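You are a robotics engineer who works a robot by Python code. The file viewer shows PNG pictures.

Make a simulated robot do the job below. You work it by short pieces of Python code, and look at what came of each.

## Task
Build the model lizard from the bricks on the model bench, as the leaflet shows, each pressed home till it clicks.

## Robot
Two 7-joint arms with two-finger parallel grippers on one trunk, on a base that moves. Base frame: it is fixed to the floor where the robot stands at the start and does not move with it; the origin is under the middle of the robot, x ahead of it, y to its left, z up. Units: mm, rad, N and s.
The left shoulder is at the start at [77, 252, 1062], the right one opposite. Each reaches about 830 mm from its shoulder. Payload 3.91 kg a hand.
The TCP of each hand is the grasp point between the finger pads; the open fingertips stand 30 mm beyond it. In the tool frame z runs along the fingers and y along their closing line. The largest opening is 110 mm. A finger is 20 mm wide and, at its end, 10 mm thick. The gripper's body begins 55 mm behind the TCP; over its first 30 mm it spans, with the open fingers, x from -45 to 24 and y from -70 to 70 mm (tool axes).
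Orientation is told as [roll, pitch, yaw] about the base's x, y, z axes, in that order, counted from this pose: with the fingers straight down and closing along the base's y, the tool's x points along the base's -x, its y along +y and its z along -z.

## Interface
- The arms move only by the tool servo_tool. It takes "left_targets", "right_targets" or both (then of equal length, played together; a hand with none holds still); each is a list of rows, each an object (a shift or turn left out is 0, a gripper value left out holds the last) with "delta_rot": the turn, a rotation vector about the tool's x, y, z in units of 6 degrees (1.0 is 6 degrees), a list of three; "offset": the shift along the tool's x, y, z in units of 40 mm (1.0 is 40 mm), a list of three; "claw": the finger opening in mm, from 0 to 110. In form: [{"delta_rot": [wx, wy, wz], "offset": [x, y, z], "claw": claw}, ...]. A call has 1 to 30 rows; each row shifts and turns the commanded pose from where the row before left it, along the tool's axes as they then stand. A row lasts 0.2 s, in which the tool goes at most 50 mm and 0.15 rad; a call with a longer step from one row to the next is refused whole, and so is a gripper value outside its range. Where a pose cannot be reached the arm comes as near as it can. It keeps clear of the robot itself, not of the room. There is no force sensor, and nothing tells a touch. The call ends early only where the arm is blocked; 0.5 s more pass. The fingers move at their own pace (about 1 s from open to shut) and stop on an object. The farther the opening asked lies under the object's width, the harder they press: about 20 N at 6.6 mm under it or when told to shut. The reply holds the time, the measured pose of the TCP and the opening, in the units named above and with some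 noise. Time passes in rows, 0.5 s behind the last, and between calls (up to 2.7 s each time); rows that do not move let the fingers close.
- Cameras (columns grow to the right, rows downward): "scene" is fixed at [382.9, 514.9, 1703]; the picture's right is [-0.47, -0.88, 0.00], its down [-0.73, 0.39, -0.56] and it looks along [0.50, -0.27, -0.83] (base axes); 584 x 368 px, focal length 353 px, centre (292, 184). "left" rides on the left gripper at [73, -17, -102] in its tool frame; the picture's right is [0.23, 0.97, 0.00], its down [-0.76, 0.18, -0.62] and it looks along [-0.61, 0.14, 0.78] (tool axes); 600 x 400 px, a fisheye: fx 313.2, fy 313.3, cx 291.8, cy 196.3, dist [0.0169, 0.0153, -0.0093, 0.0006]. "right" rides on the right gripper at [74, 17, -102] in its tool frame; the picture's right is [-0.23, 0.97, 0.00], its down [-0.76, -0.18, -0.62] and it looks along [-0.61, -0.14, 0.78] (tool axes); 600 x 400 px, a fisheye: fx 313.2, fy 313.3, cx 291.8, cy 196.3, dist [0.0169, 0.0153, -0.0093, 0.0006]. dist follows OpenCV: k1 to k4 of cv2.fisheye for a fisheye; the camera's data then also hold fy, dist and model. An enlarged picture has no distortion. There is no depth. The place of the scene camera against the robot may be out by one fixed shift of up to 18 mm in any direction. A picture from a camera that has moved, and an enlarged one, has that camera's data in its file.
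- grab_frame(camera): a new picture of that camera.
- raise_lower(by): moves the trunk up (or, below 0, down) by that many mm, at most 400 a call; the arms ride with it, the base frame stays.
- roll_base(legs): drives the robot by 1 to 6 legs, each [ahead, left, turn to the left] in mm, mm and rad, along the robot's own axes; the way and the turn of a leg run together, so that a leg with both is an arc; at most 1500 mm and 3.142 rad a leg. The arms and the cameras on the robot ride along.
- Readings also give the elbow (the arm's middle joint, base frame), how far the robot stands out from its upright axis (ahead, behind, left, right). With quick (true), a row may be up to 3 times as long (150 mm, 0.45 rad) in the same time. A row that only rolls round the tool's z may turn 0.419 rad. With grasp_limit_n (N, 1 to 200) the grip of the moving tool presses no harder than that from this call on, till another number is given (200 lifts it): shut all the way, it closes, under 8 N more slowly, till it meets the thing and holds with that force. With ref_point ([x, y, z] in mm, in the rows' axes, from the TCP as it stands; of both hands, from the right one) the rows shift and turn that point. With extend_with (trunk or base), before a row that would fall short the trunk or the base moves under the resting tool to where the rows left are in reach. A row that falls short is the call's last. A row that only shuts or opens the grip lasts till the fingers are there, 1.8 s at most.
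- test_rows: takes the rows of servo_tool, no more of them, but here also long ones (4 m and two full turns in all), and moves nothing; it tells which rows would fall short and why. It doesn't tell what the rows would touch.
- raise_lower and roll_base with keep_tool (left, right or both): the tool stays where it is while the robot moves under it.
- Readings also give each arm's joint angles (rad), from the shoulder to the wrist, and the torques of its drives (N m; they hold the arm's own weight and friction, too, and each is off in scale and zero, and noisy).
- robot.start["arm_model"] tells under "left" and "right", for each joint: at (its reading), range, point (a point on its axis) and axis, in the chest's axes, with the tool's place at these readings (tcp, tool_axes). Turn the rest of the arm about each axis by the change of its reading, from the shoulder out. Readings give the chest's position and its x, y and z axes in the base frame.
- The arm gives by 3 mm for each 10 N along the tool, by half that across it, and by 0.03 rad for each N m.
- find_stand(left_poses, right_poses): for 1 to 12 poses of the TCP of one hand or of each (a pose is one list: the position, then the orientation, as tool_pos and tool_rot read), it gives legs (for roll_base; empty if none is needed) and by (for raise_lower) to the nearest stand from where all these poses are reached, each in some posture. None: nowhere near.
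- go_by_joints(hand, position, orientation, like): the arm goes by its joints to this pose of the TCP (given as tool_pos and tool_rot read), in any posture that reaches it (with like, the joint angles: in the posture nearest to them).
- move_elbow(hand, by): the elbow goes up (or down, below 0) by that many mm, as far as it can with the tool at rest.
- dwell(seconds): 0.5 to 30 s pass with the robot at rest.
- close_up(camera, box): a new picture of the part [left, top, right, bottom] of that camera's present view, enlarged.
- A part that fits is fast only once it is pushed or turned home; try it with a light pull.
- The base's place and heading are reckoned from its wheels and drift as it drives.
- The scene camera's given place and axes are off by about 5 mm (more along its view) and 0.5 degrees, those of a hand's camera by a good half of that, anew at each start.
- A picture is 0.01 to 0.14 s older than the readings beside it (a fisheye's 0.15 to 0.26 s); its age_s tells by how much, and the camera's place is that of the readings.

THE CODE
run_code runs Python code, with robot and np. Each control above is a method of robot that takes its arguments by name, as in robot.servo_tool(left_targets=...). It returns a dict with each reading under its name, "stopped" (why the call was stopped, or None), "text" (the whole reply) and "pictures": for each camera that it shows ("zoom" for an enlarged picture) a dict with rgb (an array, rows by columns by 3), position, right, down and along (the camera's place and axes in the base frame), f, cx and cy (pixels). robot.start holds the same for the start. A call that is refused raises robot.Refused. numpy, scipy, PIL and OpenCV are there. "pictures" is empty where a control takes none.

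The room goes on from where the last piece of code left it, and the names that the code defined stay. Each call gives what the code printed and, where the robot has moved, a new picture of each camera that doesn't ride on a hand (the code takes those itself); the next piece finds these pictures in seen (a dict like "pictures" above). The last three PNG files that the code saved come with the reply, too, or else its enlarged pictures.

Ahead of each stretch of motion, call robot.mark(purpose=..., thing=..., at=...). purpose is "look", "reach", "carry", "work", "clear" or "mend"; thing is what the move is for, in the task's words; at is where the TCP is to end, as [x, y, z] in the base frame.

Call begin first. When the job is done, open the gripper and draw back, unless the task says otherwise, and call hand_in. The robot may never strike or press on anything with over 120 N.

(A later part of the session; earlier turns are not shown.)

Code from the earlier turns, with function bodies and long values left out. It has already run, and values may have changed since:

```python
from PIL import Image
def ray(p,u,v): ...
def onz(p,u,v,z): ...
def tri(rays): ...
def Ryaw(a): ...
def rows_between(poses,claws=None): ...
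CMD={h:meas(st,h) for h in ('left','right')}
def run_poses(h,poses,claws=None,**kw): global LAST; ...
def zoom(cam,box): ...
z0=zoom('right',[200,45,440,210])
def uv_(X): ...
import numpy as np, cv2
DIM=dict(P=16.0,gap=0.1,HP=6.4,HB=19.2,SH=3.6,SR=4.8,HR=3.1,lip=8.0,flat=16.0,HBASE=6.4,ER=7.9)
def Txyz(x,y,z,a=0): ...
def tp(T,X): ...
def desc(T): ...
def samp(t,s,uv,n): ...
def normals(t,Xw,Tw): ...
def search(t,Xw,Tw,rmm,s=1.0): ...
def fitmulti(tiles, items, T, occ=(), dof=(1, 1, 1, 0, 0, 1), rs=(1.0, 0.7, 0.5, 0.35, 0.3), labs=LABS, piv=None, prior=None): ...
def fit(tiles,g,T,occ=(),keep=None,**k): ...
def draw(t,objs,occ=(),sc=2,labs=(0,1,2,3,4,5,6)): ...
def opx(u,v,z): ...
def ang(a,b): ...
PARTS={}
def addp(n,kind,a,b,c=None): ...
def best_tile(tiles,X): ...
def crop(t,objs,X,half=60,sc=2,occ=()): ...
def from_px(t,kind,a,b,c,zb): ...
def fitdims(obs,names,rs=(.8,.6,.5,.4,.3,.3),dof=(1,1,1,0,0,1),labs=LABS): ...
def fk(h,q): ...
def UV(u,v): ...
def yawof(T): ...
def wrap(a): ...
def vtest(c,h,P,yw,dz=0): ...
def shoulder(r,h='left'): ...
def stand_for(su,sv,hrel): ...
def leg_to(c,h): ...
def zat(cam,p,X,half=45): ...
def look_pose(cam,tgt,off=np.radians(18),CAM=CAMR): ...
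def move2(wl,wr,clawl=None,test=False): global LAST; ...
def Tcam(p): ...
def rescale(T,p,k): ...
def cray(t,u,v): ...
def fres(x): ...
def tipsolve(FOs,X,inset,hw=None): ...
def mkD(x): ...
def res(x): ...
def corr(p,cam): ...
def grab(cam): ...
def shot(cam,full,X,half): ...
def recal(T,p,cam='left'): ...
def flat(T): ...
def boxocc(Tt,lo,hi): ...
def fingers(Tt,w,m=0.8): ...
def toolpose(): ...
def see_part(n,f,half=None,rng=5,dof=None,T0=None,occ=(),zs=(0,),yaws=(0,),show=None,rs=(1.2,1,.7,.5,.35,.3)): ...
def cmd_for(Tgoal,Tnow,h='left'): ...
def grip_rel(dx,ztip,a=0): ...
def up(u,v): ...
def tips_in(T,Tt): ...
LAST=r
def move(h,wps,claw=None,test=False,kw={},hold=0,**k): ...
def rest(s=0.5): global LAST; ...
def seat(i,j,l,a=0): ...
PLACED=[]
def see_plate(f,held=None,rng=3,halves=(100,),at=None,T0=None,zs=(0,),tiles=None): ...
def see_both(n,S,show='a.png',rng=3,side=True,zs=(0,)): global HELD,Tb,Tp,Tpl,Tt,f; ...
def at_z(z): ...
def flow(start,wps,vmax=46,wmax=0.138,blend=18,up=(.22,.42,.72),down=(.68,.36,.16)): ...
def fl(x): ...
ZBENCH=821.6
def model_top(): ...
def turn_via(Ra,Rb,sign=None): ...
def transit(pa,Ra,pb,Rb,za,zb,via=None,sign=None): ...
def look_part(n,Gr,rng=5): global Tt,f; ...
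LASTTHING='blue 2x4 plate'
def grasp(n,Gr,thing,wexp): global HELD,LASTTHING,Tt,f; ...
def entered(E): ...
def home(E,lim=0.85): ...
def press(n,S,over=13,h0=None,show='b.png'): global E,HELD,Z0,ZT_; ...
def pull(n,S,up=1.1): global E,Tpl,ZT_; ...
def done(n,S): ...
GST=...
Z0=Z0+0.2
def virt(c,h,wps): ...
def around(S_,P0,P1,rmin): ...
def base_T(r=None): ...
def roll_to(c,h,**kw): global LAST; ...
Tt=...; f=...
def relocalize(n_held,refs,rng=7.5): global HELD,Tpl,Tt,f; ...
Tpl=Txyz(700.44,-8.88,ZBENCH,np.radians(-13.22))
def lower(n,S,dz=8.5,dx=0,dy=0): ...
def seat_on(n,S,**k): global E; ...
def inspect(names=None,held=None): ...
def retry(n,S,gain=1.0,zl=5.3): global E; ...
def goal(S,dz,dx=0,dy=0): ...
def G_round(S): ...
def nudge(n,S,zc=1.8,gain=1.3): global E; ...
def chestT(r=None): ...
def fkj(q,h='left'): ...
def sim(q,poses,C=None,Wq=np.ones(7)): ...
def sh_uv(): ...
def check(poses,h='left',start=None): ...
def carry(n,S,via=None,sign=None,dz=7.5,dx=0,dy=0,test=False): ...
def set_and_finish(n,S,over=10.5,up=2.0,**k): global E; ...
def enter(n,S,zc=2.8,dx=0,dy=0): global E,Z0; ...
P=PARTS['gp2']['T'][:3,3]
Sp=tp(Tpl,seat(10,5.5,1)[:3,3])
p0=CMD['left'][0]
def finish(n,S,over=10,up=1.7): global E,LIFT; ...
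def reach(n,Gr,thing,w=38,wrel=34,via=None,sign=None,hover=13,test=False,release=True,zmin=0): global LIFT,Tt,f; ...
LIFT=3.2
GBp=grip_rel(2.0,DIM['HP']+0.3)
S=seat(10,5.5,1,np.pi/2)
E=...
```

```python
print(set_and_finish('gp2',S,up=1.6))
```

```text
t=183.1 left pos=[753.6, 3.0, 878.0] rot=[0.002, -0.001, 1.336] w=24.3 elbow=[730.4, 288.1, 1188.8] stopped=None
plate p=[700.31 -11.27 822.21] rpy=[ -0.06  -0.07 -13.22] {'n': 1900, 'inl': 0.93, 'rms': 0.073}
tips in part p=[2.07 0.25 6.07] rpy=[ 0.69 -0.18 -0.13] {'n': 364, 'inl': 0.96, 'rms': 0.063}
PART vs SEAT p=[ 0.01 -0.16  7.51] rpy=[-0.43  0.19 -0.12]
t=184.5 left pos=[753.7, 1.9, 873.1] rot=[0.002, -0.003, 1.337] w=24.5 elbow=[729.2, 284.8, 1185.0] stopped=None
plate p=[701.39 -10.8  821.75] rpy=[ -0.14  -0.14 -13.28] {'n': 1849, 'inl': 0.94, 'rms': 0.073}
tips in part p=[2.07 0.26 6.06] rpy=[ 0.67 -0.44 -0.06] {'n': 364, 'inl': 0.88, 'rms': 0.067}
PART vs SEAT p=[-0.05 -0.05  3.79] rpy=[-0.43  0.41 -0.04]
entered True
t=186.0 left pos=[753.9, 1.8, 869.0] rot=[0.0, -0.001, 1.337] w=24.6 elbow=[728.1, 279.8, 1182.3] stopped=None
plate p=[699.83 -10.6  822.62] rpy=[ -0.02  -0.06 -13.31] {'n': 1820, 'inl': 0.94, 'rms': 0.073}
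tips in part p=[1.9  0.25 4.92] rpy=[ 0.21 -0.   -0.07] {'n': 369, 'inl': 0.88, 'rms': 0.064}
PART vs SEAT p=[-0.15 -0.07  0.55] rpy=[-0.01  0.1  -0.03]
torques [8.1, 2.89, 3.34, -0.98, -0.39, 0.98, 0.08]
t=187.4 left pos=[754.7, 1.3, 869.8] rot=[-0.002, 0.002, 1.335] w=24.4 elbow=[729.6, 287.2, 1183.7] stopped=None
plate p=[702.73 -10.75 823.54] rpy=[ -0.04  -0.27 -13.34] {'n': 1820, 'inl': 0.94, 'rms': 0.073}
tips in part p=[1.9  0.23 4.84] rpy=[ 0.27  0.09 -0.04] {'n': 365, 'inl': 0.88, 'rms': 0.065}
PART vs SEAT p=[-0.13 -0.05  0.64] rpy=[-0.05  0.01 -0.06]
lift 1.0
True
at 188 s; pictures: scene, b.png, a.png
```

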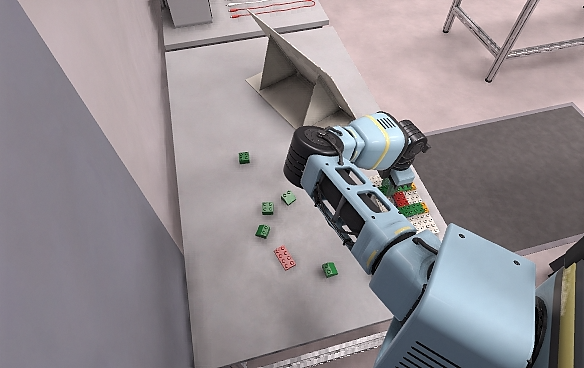

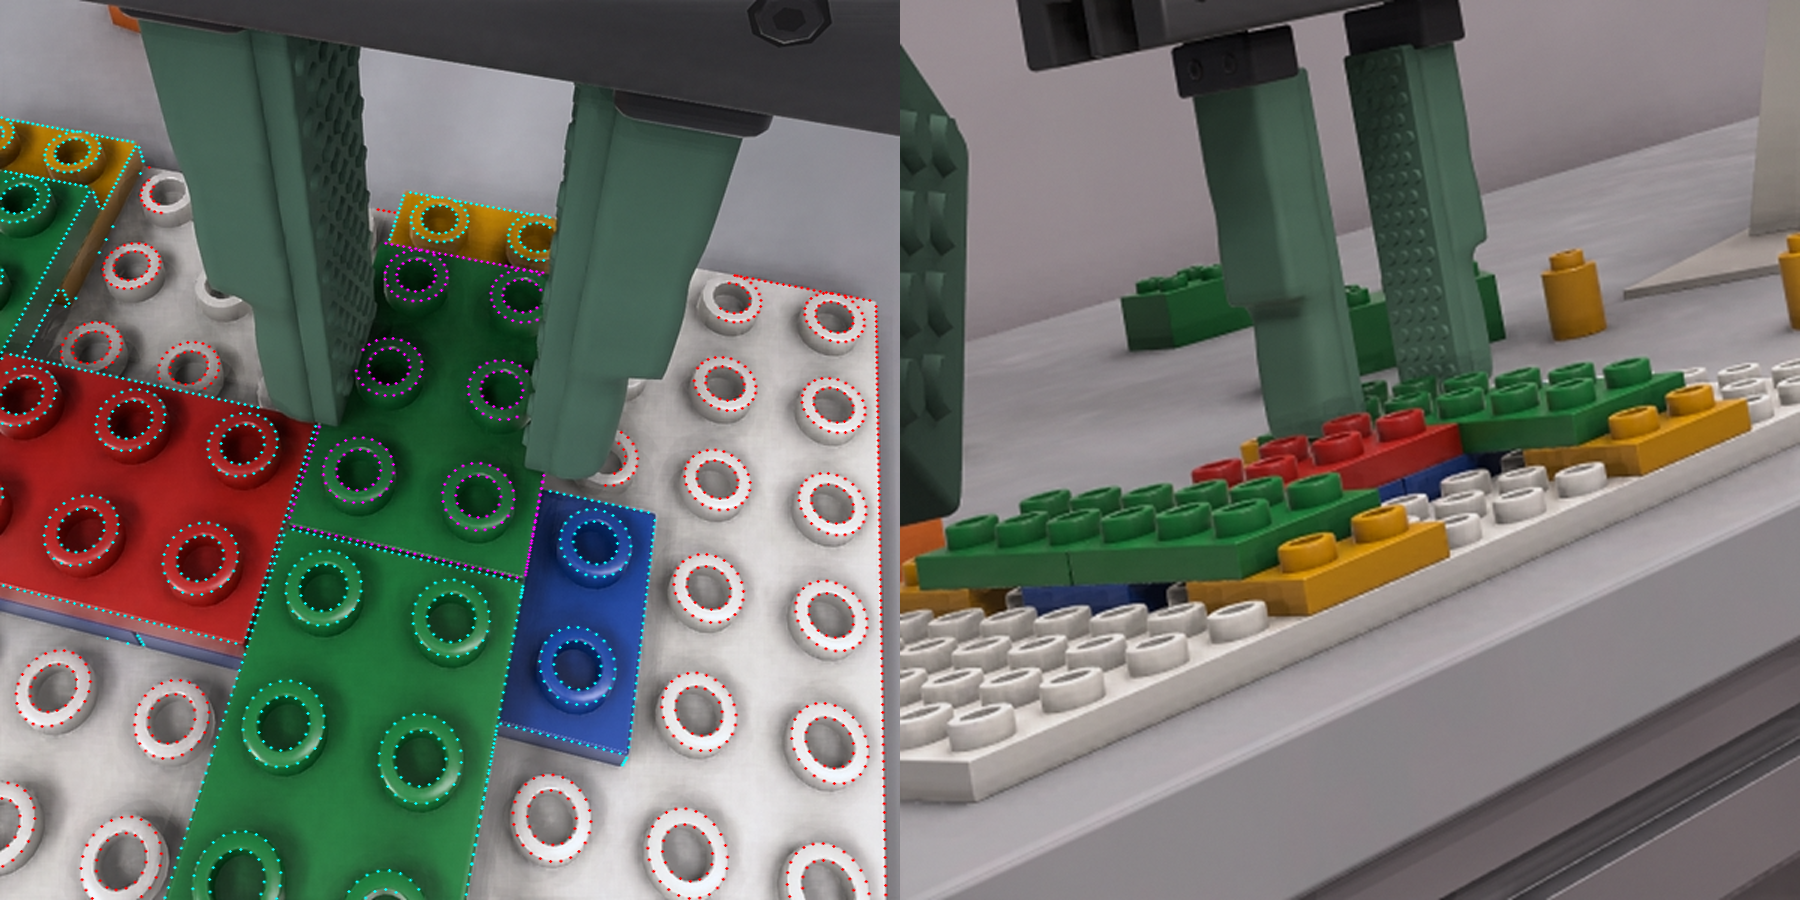

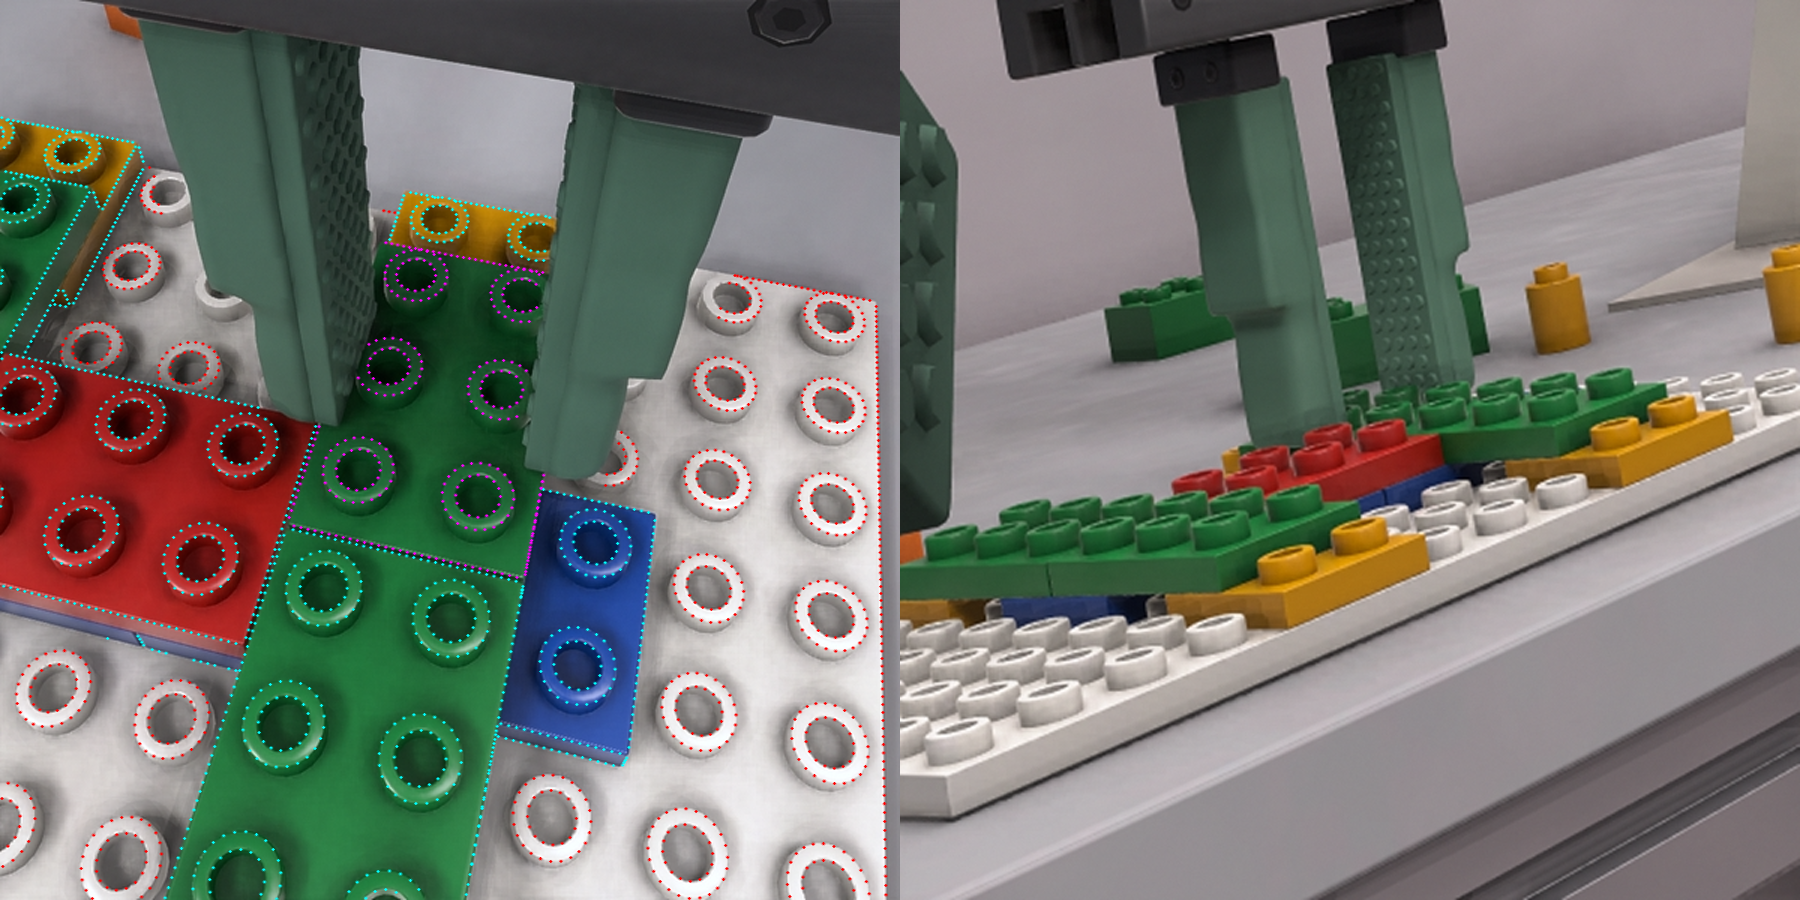

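```python
ps=robot.grab_frame(camera='scene')['pictures']['scene']
zs=zoom('scene',[290,55,387,150]); fr=grab('right'); f,Tt=toolpose()
t2=shot('right',fr,[1010,0,950],70)
im=np.zeros((600,1184+600,3),np.uint8); im[:368,:584]=zs['rgb']; im[:600,584:1184]=t2['rgb']; im[:400,1184:]=fr['rgb']
Image.fromarray(im).save('a.png')
z0c=corr(z0,'right'); print(z0c['position'])
print('TL by scene+first look',tri([ray(ps,992/3-.33,228/3-.33),ray(z0c,470,451)]),'BL',tri([ray(ps,1072/3-.33,366/3-.33),ray(z0c,267,147)]))
print('BL on bench',onz(z0c,267,147,825))
print('eyes',[PARTS[n]['T'][:3,3].round() for n in ('eye1','eye2','g24a')])
```

```text
[ 648.66764073 -445.32793402 1103.94257726]
TL by scene+first look (array([1008.47541119,   66.18544894, 1090.88510228]), [np.float64(1.355168777011834), np.float64(1.3551687770114742)]) BL (array([1029.79164528,  -81.00645272,  829.17230807]), [np.float64(1.1273496826424696), np.float64(1.1273496826422233)])
BL on bench [1033.70813401  -76.23973177  825.        ]
eyes [array([952.,  82., 819.]), array([911., -18., 820.]), array([951., 148., 822.])]
at 188 s; pictures: a.png
```

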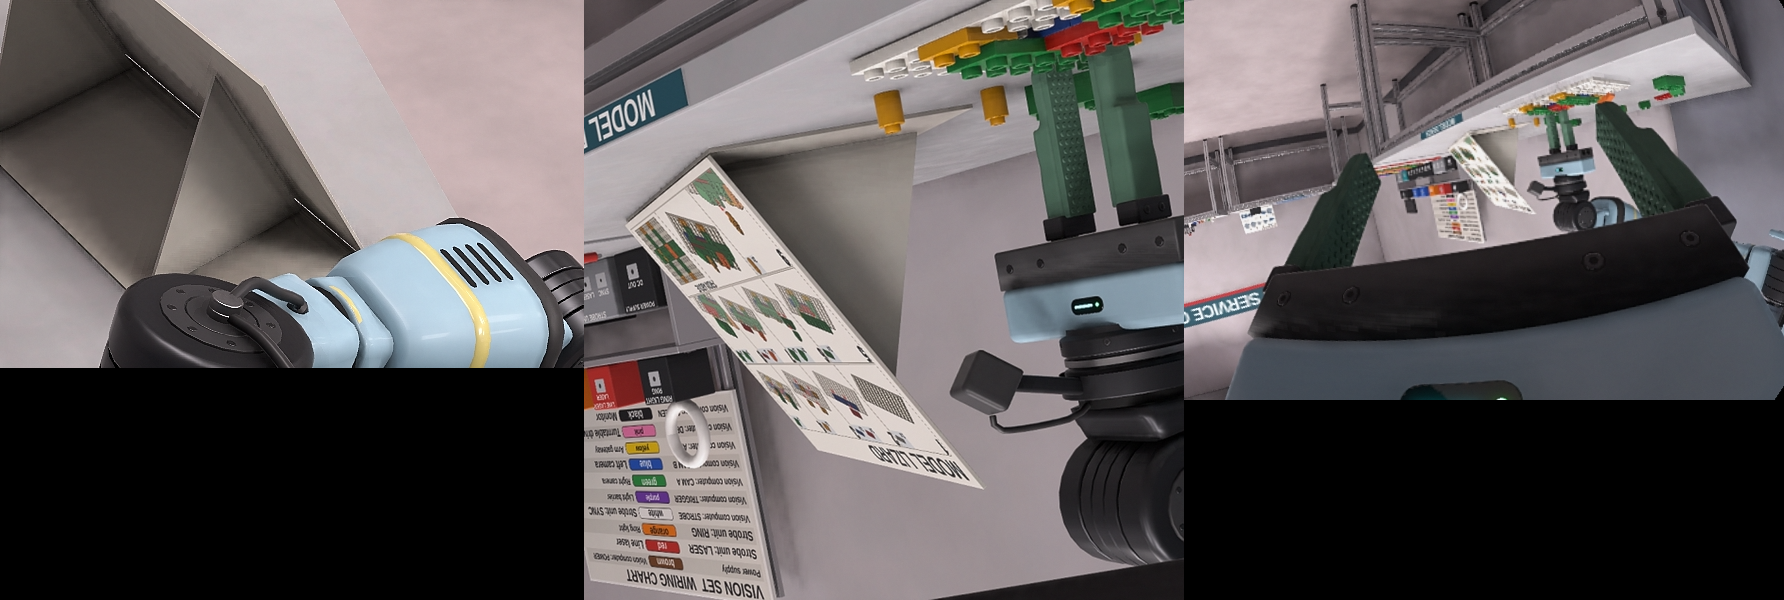

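```python
GBR=grip_rel(-6.5,DIM['HB']+0.4)
ok=reach('g24a',GBR,'first green 2x4 brick',w=38,wrel=31,sign=-1)
S=seat(10,4,2)
if ok and grasp('g24a',GBR,'first green 2x4 brick',24.6):
    E=carry('g24a',S,dz=9)
```

```text
elbow v max 459.0 q end [ 1.42  1.28 -1.65  1.04  1.7  -1.15  0.02]
t=188.4 left pos=[755.3, 1.4, 870.5] rot=[-0.002, 0.002, 1.335] w=31.3 elbow=[729.6, 287.2, 1183.7] stopped=None
t=192.6 left pos=[947.1, 154.2, 883.9] rot=[-0.005, -0.007, -0.778] w=38.5 elbow=[728.3, 335.3, 1193.1] stopped=None
elbow uv [228. 450.] q [1.407, 1.285, -1.642, 1.038, 1.709, -1.141, 0.01]
g24a p=[948.46 147.61 822.23] rpy=[  0.     0.   -44.48] {'n': 569, 'inl': 0.85, 'rms': 0.096} moved [-2.8 -0.7  0.6]
tips in part p=[-5.21  3.64 32.22] rpy=[-0.16 -0.28 -0.14]
t=194.4 left pos=[943.9, 151.6, 870.7] rot=[0.005, 0.004, -0.78] w=24.6 elbow=[727.8, 332.1, 1191.7] stopped=None
tips in part p=[-6.61  0.25 19.65] rpy=[ 0.18  0.03 -0.28] {'n': 464, 'inl': 0.93, 'rms': 0.088}
elbow v max 461.0 q end [ 1.5   1.09 -1.65  1.64  1.41 -1.25  1.41]
t=197.3 left pos=[741.2, -20.7, 898.5] rot=[-0.004, -0.004, -0.231] w=24.3 elbow=[734.7, 269.6, 1189.3] stopped=None
q [1.529, 1.105, -1.682, 1.656, 1.415, -1.236, 1.415]
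plate p=[701.48 -10.13 822.53] rpy=[ -0.14   0.26 -13.34] {'n': 1985, 'inl': 0.9, 'rms': 0.079}
tips in part p=[-6.61  0.26 19.63] rpy=[ 0.34  0.11 -0.31] {'n': 459, 'inl': 0.89, 'rms': 0.086}
PART vs SEAT p=[-0.64 -0.33  8.39] rpy=[-0.45 -0.35  0.44]
at 198 s; pictures: scene, b.png, a.png
```

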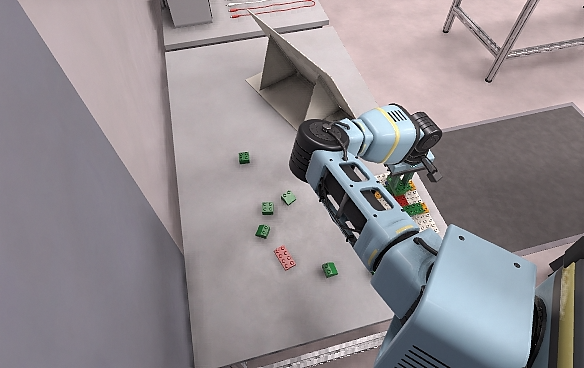

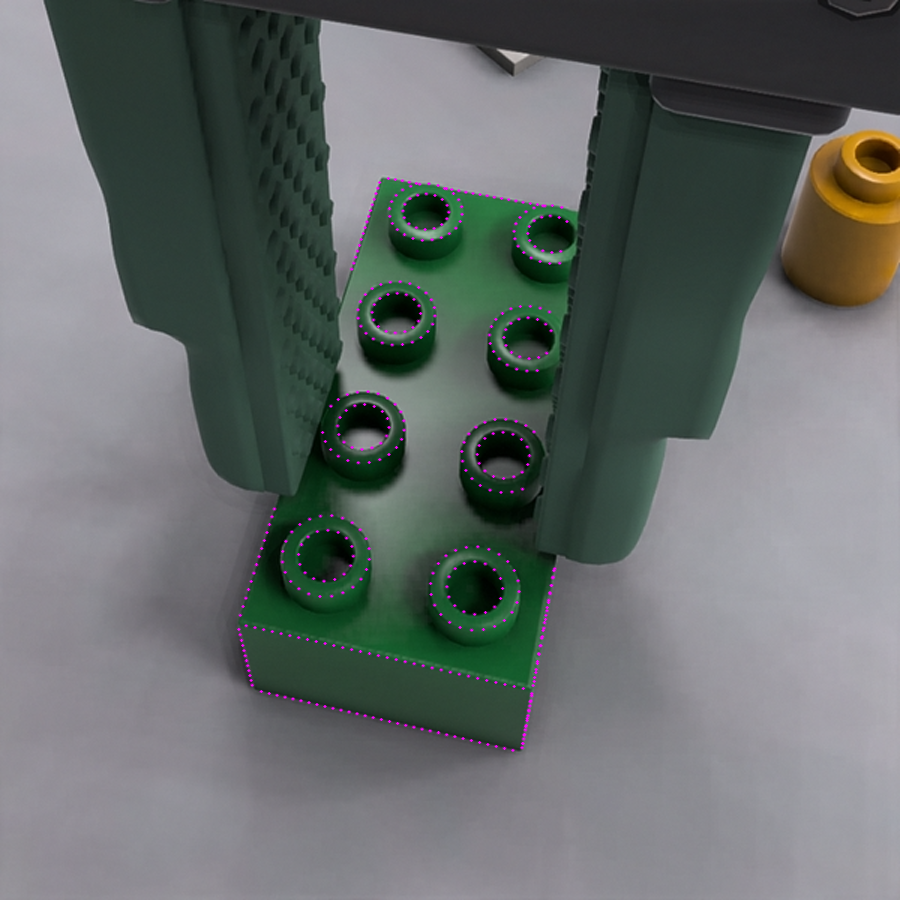

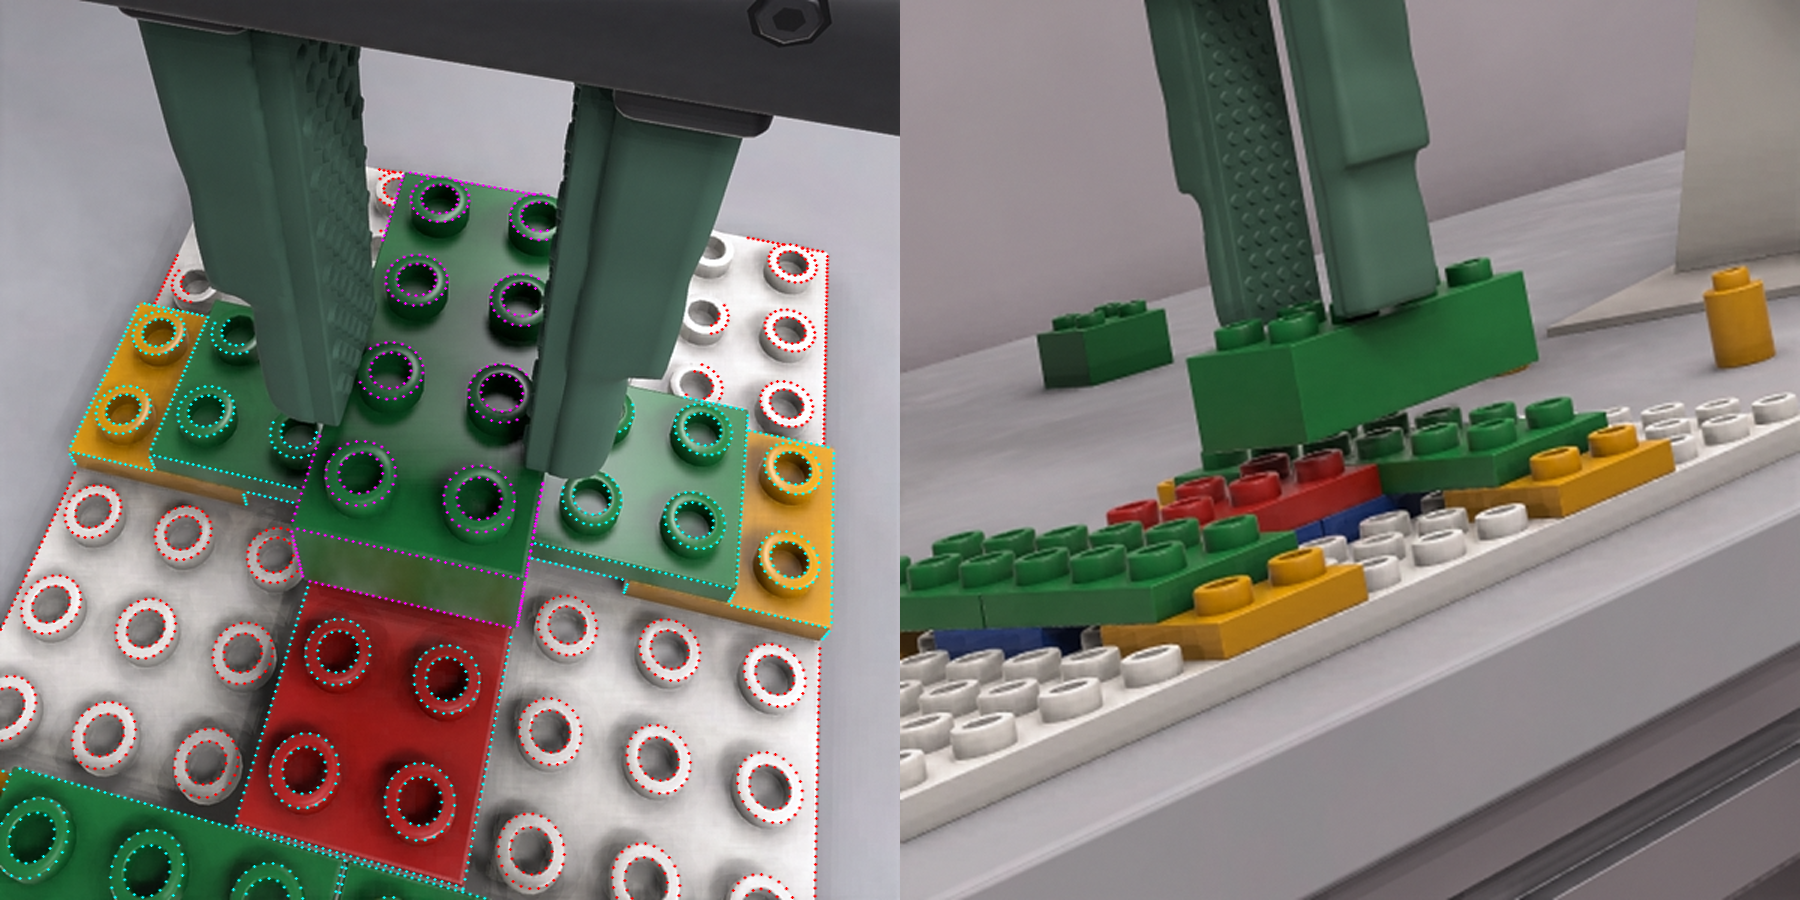

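```python
import inspect as _insp
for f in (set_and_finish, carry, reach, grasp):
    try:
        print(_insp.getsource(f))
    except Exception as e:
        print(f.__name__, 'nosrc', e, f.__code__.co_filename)
print(DIM); print(PARTS.keys()); print({k:(v['kind'] if 'kind' in v else list(v.keys())) for k,v in PARTS.items()})
print(PLACED if not isinstance(PLACED,dict) else list(PLACED.keys()))
print(GBR, GST)
```

```text
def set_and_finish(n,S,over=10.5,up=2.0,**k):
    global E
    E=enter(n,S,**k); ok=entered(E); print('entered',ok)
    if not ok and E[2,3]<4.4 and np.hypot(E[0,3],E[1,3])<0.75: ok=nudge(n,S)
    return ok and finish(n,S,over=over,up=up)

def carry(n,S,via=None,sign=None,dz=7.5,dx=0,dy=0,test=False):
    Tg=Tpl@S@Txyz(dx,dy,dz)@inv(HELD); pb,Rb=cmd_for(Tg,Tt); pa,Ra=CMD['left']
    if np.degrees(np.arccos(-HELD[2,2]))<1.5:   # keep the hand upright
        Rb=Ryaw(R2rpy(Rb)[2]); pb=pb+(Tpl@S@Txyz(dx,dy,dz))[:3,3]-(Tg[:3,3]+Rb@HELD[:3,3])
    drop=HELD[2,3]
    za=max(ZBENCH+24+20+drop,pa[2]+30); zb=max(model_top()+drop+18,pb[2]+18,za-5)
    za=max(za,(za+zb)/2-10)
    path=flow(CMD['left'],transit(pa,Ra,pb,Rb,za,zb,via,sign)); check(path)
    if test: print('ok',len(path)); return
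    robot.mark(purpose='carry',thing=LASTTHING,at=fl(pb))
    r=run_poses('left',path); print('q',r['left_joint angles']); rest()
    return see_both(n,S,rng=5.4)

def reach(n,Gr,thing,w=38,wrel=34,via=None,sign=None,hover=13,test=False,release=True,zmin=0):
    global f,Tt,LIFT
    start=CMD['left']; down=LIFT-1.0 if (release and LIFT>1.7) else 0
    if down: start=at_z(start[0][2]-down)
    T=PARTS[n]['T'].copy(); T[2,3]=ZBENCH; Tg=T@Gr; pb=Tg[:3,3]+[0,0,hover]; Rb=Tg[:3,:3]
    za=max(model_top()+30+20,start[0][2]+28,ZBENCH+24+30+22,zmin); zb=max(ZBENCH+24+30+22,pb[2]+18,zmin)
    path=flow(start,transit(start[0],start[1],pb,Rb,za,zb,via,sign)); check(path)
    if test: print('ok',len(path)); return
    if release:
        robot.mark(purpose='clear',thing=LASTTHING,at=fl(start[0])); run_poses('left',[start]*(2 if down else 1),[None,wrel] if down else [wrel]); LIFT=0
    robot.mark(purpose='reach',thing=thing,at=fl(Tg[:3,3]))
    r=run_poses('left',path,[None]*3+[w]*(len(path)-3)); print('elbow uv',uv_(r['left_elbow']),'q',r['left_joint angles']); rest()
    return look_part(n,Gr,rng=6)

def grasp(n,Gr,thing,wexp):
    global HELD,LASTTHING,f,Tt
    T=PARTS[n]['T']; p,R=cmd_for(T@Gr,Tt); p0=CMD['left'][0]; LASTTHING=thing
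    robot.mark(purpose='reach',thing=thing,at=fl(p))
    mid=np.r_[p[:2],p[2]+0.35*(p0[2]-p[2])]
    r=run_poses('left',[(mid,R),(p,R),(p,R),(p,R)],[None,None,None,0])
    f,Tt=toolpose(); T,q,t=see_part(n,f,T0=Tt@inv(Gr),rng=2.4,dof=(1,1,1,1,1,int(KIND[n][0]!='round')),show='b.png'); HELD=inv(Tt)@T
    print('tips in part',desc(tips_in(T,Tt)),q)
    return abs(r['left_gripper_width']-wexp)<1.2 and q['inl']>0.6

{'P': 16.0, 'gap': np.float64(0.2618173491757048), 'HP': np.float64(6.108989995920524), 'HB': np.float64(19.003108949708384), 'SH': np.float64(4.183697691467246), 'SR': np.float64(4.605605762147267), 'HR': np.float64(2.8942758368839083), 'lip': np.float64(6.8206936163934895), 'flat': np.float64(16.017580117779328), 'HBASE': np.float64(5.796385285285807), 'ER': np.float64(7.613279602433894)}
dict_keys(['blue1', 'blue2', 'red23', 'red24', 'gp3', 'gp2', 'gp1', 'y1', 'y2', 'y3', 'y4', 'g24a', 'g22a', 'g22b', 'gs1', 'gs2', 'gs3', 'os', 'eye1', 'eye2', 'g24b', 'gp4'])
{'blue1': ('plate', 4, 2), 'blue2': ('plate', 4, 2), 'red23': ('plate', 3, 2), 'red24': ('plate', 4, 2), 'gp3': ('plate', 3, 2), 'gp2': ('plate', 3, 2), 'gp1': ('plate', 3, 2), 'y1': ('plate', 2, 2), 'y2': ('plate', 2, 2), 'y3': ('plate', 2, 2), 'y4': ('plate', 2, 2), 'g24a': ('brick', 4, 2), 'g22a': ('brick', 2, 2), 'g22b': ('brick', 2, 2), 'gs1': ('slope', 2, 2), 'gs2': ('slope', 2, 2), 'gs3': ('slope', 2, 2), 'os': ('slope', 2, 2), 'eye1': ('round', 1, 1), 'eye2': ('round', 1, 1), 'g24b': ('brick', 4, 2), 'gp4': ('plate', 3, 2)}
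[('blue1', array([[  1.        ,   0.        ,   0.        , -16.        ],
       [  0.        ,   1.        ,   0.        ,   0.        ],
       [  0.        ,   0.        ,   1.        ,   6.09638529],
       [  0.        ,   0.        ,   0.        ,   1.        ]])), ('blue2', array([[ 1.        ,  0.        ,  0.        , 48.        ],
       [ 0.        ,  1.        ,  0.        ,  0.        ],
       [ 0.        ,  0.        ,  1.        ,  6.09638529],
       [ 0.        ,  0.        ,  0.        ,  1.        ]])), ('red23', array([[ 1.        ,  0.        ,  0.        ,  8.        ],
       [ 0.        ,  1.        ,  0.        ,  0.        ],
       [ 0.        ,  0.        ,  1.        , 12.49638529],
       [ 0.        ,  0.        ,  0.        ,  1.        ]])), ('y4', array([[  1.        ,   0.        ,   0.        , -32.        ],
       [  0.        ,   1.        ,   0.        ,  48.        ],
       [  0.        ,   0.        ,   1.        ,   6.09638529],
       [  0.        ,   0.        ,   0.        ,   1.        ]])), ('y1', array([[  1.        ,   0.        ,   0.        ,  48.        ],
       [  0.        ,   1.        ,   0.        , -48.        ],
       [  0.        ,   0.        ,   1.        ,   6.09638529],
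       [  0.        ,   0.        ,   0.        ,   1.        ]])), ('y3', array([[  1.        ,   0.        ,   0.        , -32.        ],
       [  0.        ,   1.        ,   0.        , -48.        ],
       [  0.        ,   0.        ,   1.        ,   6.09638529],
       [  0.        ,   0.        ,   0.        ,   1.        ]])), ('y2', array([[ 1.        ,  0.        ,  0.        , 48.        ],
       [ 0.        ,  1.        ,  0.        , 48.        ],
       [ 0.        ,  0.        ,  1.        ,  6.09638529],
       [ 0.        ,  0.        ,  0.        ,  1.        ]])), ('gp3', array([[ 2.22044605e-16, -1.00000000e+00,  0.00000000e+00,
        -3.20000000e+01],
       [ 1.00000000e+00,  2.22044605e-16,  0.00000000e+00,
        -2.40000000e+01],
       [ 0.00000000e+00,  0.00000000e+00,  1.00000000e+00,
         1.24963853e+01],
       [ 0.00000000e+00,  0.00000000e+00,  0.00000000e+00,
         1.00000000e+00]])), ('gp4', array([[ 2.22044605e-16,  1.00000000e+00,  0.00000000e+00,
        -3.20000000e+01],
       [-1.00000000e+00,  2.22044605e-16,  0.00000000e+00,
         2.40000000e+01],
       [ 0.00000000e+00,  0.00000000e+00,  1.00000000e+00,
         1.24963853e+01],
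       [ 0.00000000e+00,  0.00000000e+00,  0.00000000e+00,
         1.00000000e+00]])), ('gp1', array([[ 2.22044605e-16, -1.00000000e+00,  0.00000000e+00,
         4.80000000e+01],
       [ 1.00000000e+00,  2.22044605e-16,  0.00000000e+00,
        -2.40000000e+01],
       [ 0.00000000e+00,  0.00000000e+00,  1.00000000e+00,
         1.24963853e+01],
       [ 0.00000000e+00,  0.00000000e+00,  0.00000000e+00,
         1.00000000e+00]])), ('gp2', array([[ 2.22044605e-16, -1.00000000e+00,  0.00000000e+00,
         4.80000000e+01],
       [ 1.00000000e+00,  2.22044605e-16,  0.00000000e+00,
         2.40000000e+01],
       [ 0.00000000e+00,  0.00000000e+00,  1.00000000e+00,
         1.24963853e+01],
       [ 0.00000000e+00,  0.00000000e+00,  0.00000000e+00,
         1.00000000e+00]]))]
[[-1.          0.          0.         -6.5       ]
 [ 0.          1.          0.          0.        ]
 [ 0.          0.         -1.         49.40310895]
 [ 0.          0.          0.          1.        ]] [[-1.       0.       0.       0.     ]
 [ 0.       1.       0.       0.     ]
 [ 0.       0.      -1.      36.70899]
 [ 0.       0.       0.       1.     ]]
at 198 s; pictures: none, as the robot has not moved
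```

```python
S=seat(10,4,2)
ok=set_and_finish('g24a',S,over=12,up=1.6); print(ok)
```

```text
t=198.8 left pos=[741.5, -20.0, 893.8] rot=[-0.005, -0.002, -0.239] w=24.3 elbow=[732.3, 265.8, 1190.8] stopped=None
plate p=[701.65  -9.47 823.38] rpy=[ -0.11   0.13 -13.38] {'n': 1994, 'inl': 0.91, 'rms': 0.078}
tips in part p=[-6.61  0.26 19.65] rpy=[ 0.36 -0.21 -0.31] {'n': 457, 'inl': 0.91, 'rms': 0.091}
PART vs SEAT p=[ 0.1  -0.03  3.54] rpy=[-0.4   0.01 -0.04]
entered True
t=200.3 left pos=[741.0, -20.4, 888.0] rot=[-0.005, -0.008, -0.237] w=24.3 elbow=[731.4, 268.3, 1186.9] stopped=None
plate p=[700.58 -10.19 823.29] rpy=[ -0.12   0.14 -13.36] {'n': 1975, 'inl': 0.91, 'rms': 0.075}
tips in part p=[-6.59  0.2  18.12] rpy=[-0.26 -0.46 -0.31] {'n': 436, 'inl': 0.89, 'rms': 0.091}
PART vs SEAT p=[0.12 0.03 0.08] rpy=[ 0.16  0.01 -0.01]
torques [6.71, 1.92, 2.55, 0.18, 0.15, 1.15, 0.07]
t=201.6 left pos=[740.3, -20.2, 889.2] rot=[-0.006, -0.004, -0.238] w=24.2 elbow=[732.4, 271.2, 1187.8] stopped=None
plate p=[702.15  -9.4  823.82] rpy=[ -0.22  -0.13 -13.45] {'n': 1983, 'inl': 0.91, 'rms': 0.076}
tips in part p=[-6.59  0.22 18.01] rpy=[-0.32 -0.07 -0.32] {'n': 436, 'inl': 0.88, 'rms': 0.087}
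PART vs SEAT p=[0.11 0.06 0.19] rpy=[ 0.24  0.   -0.02]
lift 1.0
True
at 202 s; pictures: scene, b.png, a.png
```

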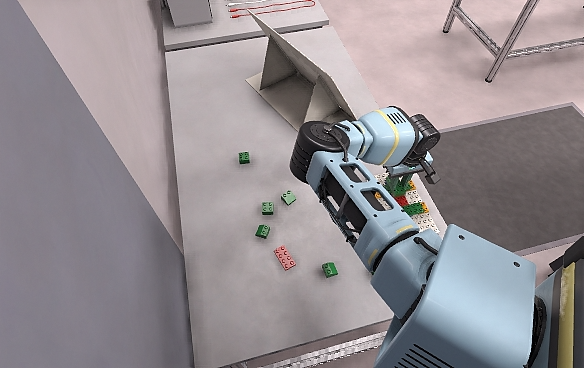

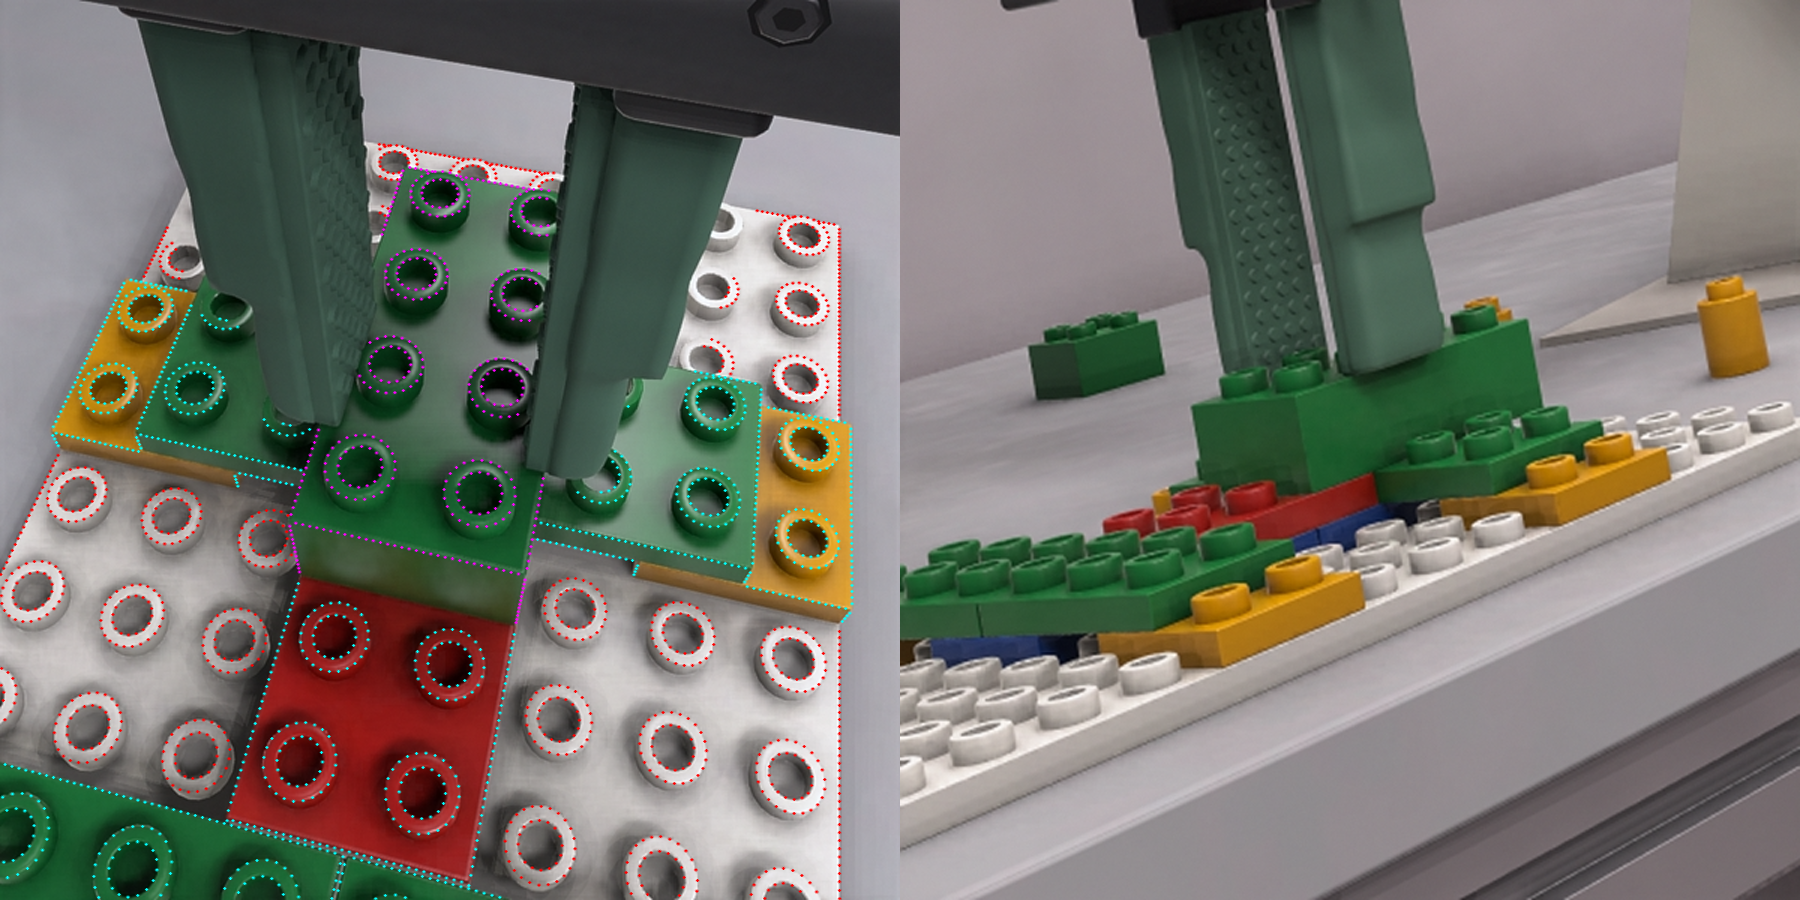

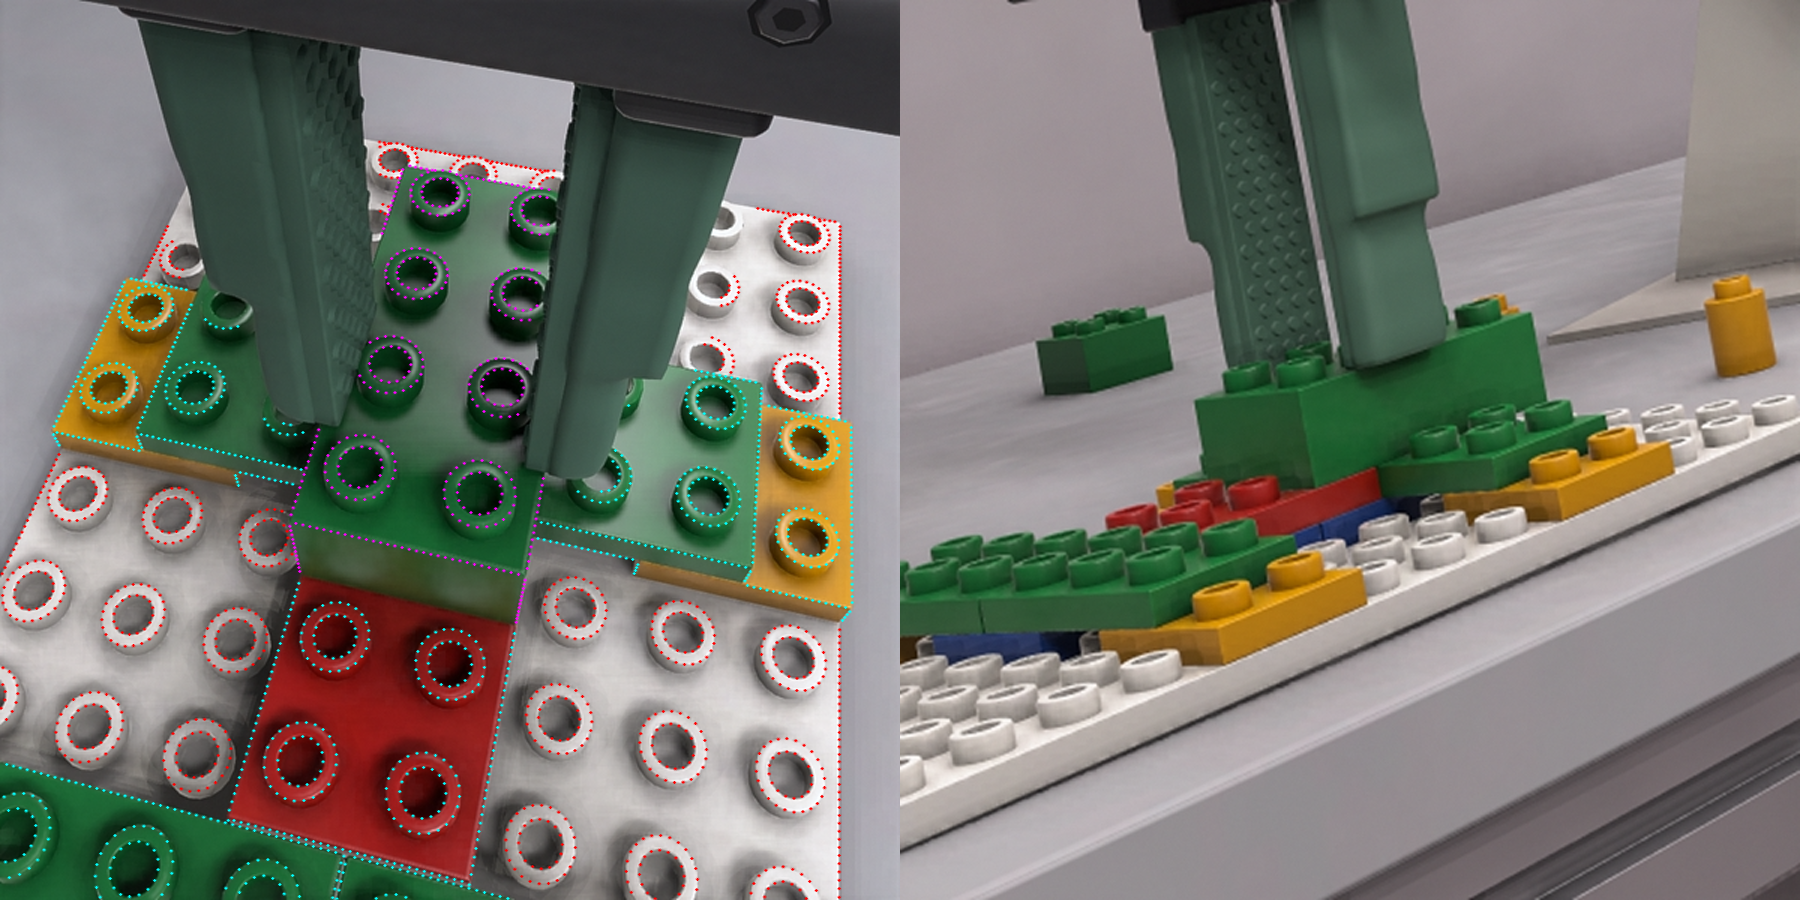

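```python
print(desc(PARTS['g24b']['T']))
if abs(wrap(yawof(PARTS['g24b']['T'])-np.radians(93)))<0.3: PARTS['g24b']['T']=PARTS['g24b']['T']@Txyz(0,0,0,np.pi)
print(desc(PARTS['g24b']['T']))
GBC=grip_rel(0,DIM['HB']+0.4)
print(shoulder(LAST), np.linalg.norm(shoulder(LAST)[:2]-PARTS['g24b']['T'][:2,3]))
via=around(sh_uv(),CMD['left'][0],PARTS['g24b']['T'][:3,3],255); print(via)
try: reach('g24b',GBC,'green 2x4 brick',via=via,test=True)
except Exception as e: print(e)
```

```text
p=[573.7 150.6 821.5] rpy=[ 0.    0.   93.09]
p=[573.7 150.6 821.5] rpy=[  0.     0.   -86.91]
[ 401.922   279.9756 1240.4648] 215.04819729390897
[657.48150652  64.44127837]
elbow v max 504.0 q end [ 1.39  1.46 -1.89  2.46  0.96 -1.18  0.67]
ok 14
at 202 s; pictures: scene
```

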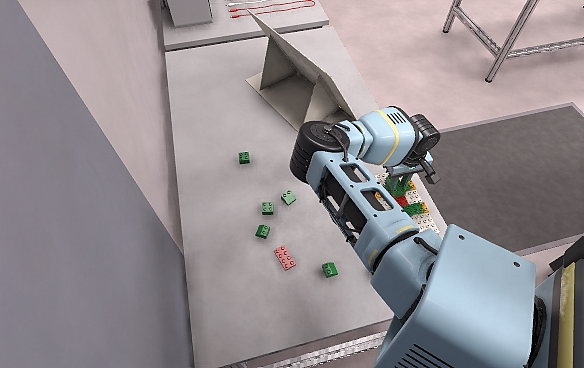

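```python
ok=reach('g24b',GBC,'green 2x4 brick',via=via); print(ok)
```

```text
elbow v max 504.0 q end [ 1.39  1.46 -1.89  2.46  0.96 -1.18  0.67]
t=202.7 left pos=[739.8, -20.6, 890.1] rot=[-0.006, -0.004, -0.238] w=34.4 elbow=[731.7, 270.0, 1187.5] stopped=None
t=206.0 left pos=[575.1, 153.0, 883.8] rot=[0.001, -0.003, -1.522] w=38.4 elbow=[715.6, 392.3, 1206.1] stopped=None
elbow uv [202. 502.] q [1.328, 1.47, -1.833, 2.457, 0.948, -1.178, 0.661]
g24b p=[569.97 153.03 820.37] rpy=[  0.     0.   -86.81] {'n': 531, 'inl': 0.94, 'rms': 0.078} moved [-3.7  2.4 -1.2]
tips in part p=[-0.67  4.19 32.21] rpy=[ 0.16 -0.08 -0.3 ]
True
at 206 s; pictures: scene, a.png
```

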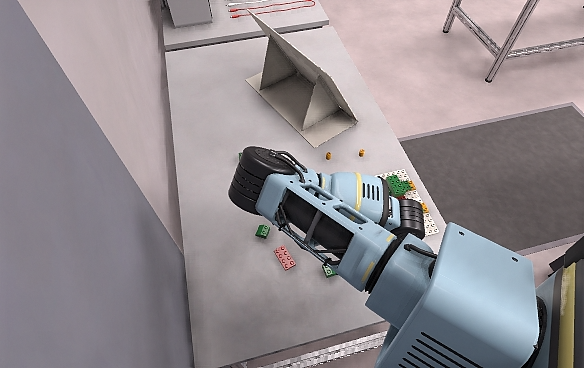

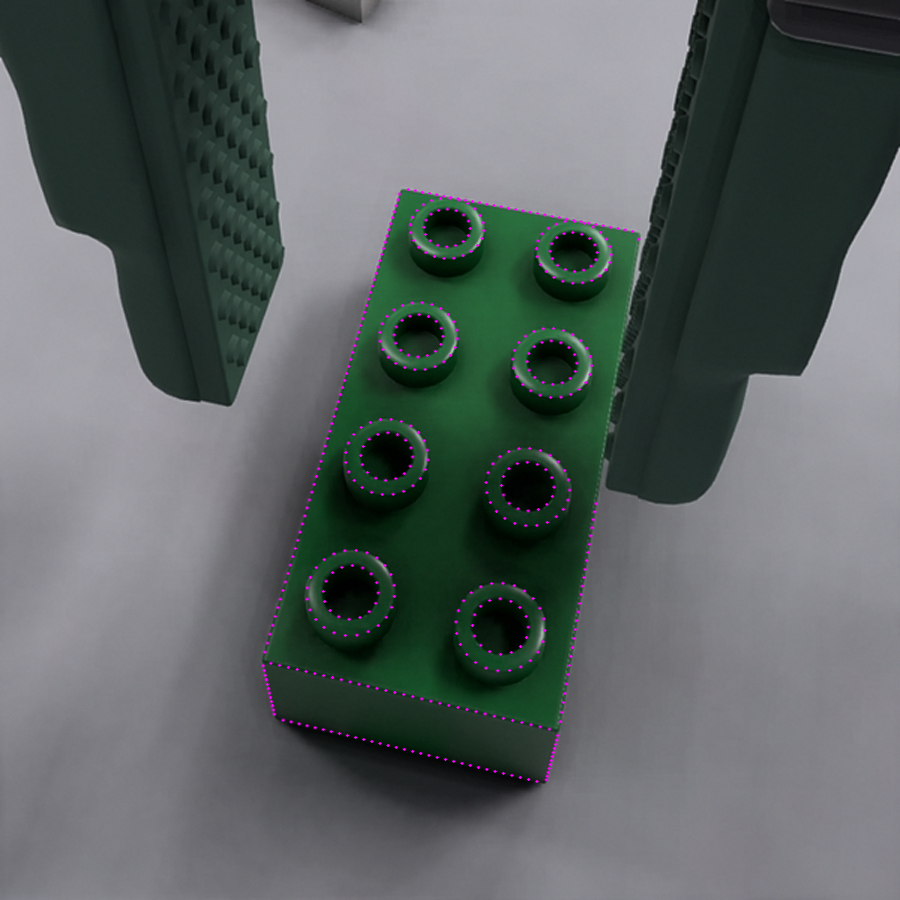

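```python
ok=grasp('g24b',GBC,'green 2x4 brick',24.6); print(ok)
S=seat(6,4,2)
via=around(sh_uv(),CMD['left'][0],tp(Tpl@S,[0,0,0]),255); print(via)
try: carry('g24b',S,via=via,dz=8.5,dx=-4.5,test=True)
except Exception as e: print(e)
```

```text
t=207.7 left pos=[569.6, 152.1, 870.5] rot=[0.0, -0.004, -1.511] w=24.6 elbow=[715.7, 387.0, 1200.7] stopped=None
tips in part p=[ 0.17  0.3  19.44] rpy=[ 0.14 -0.16  0.23] {'n': 482, 'inl': 0.91, 'rms': 0.078}
True
[628.11532859  71.99467435]
elbow v max 505.0 q end [ 1.45  1.13 -1.63  1.86  1.32 -1.27  1.61]
ok 14
at 208 s; pictures: scene, b.png
```

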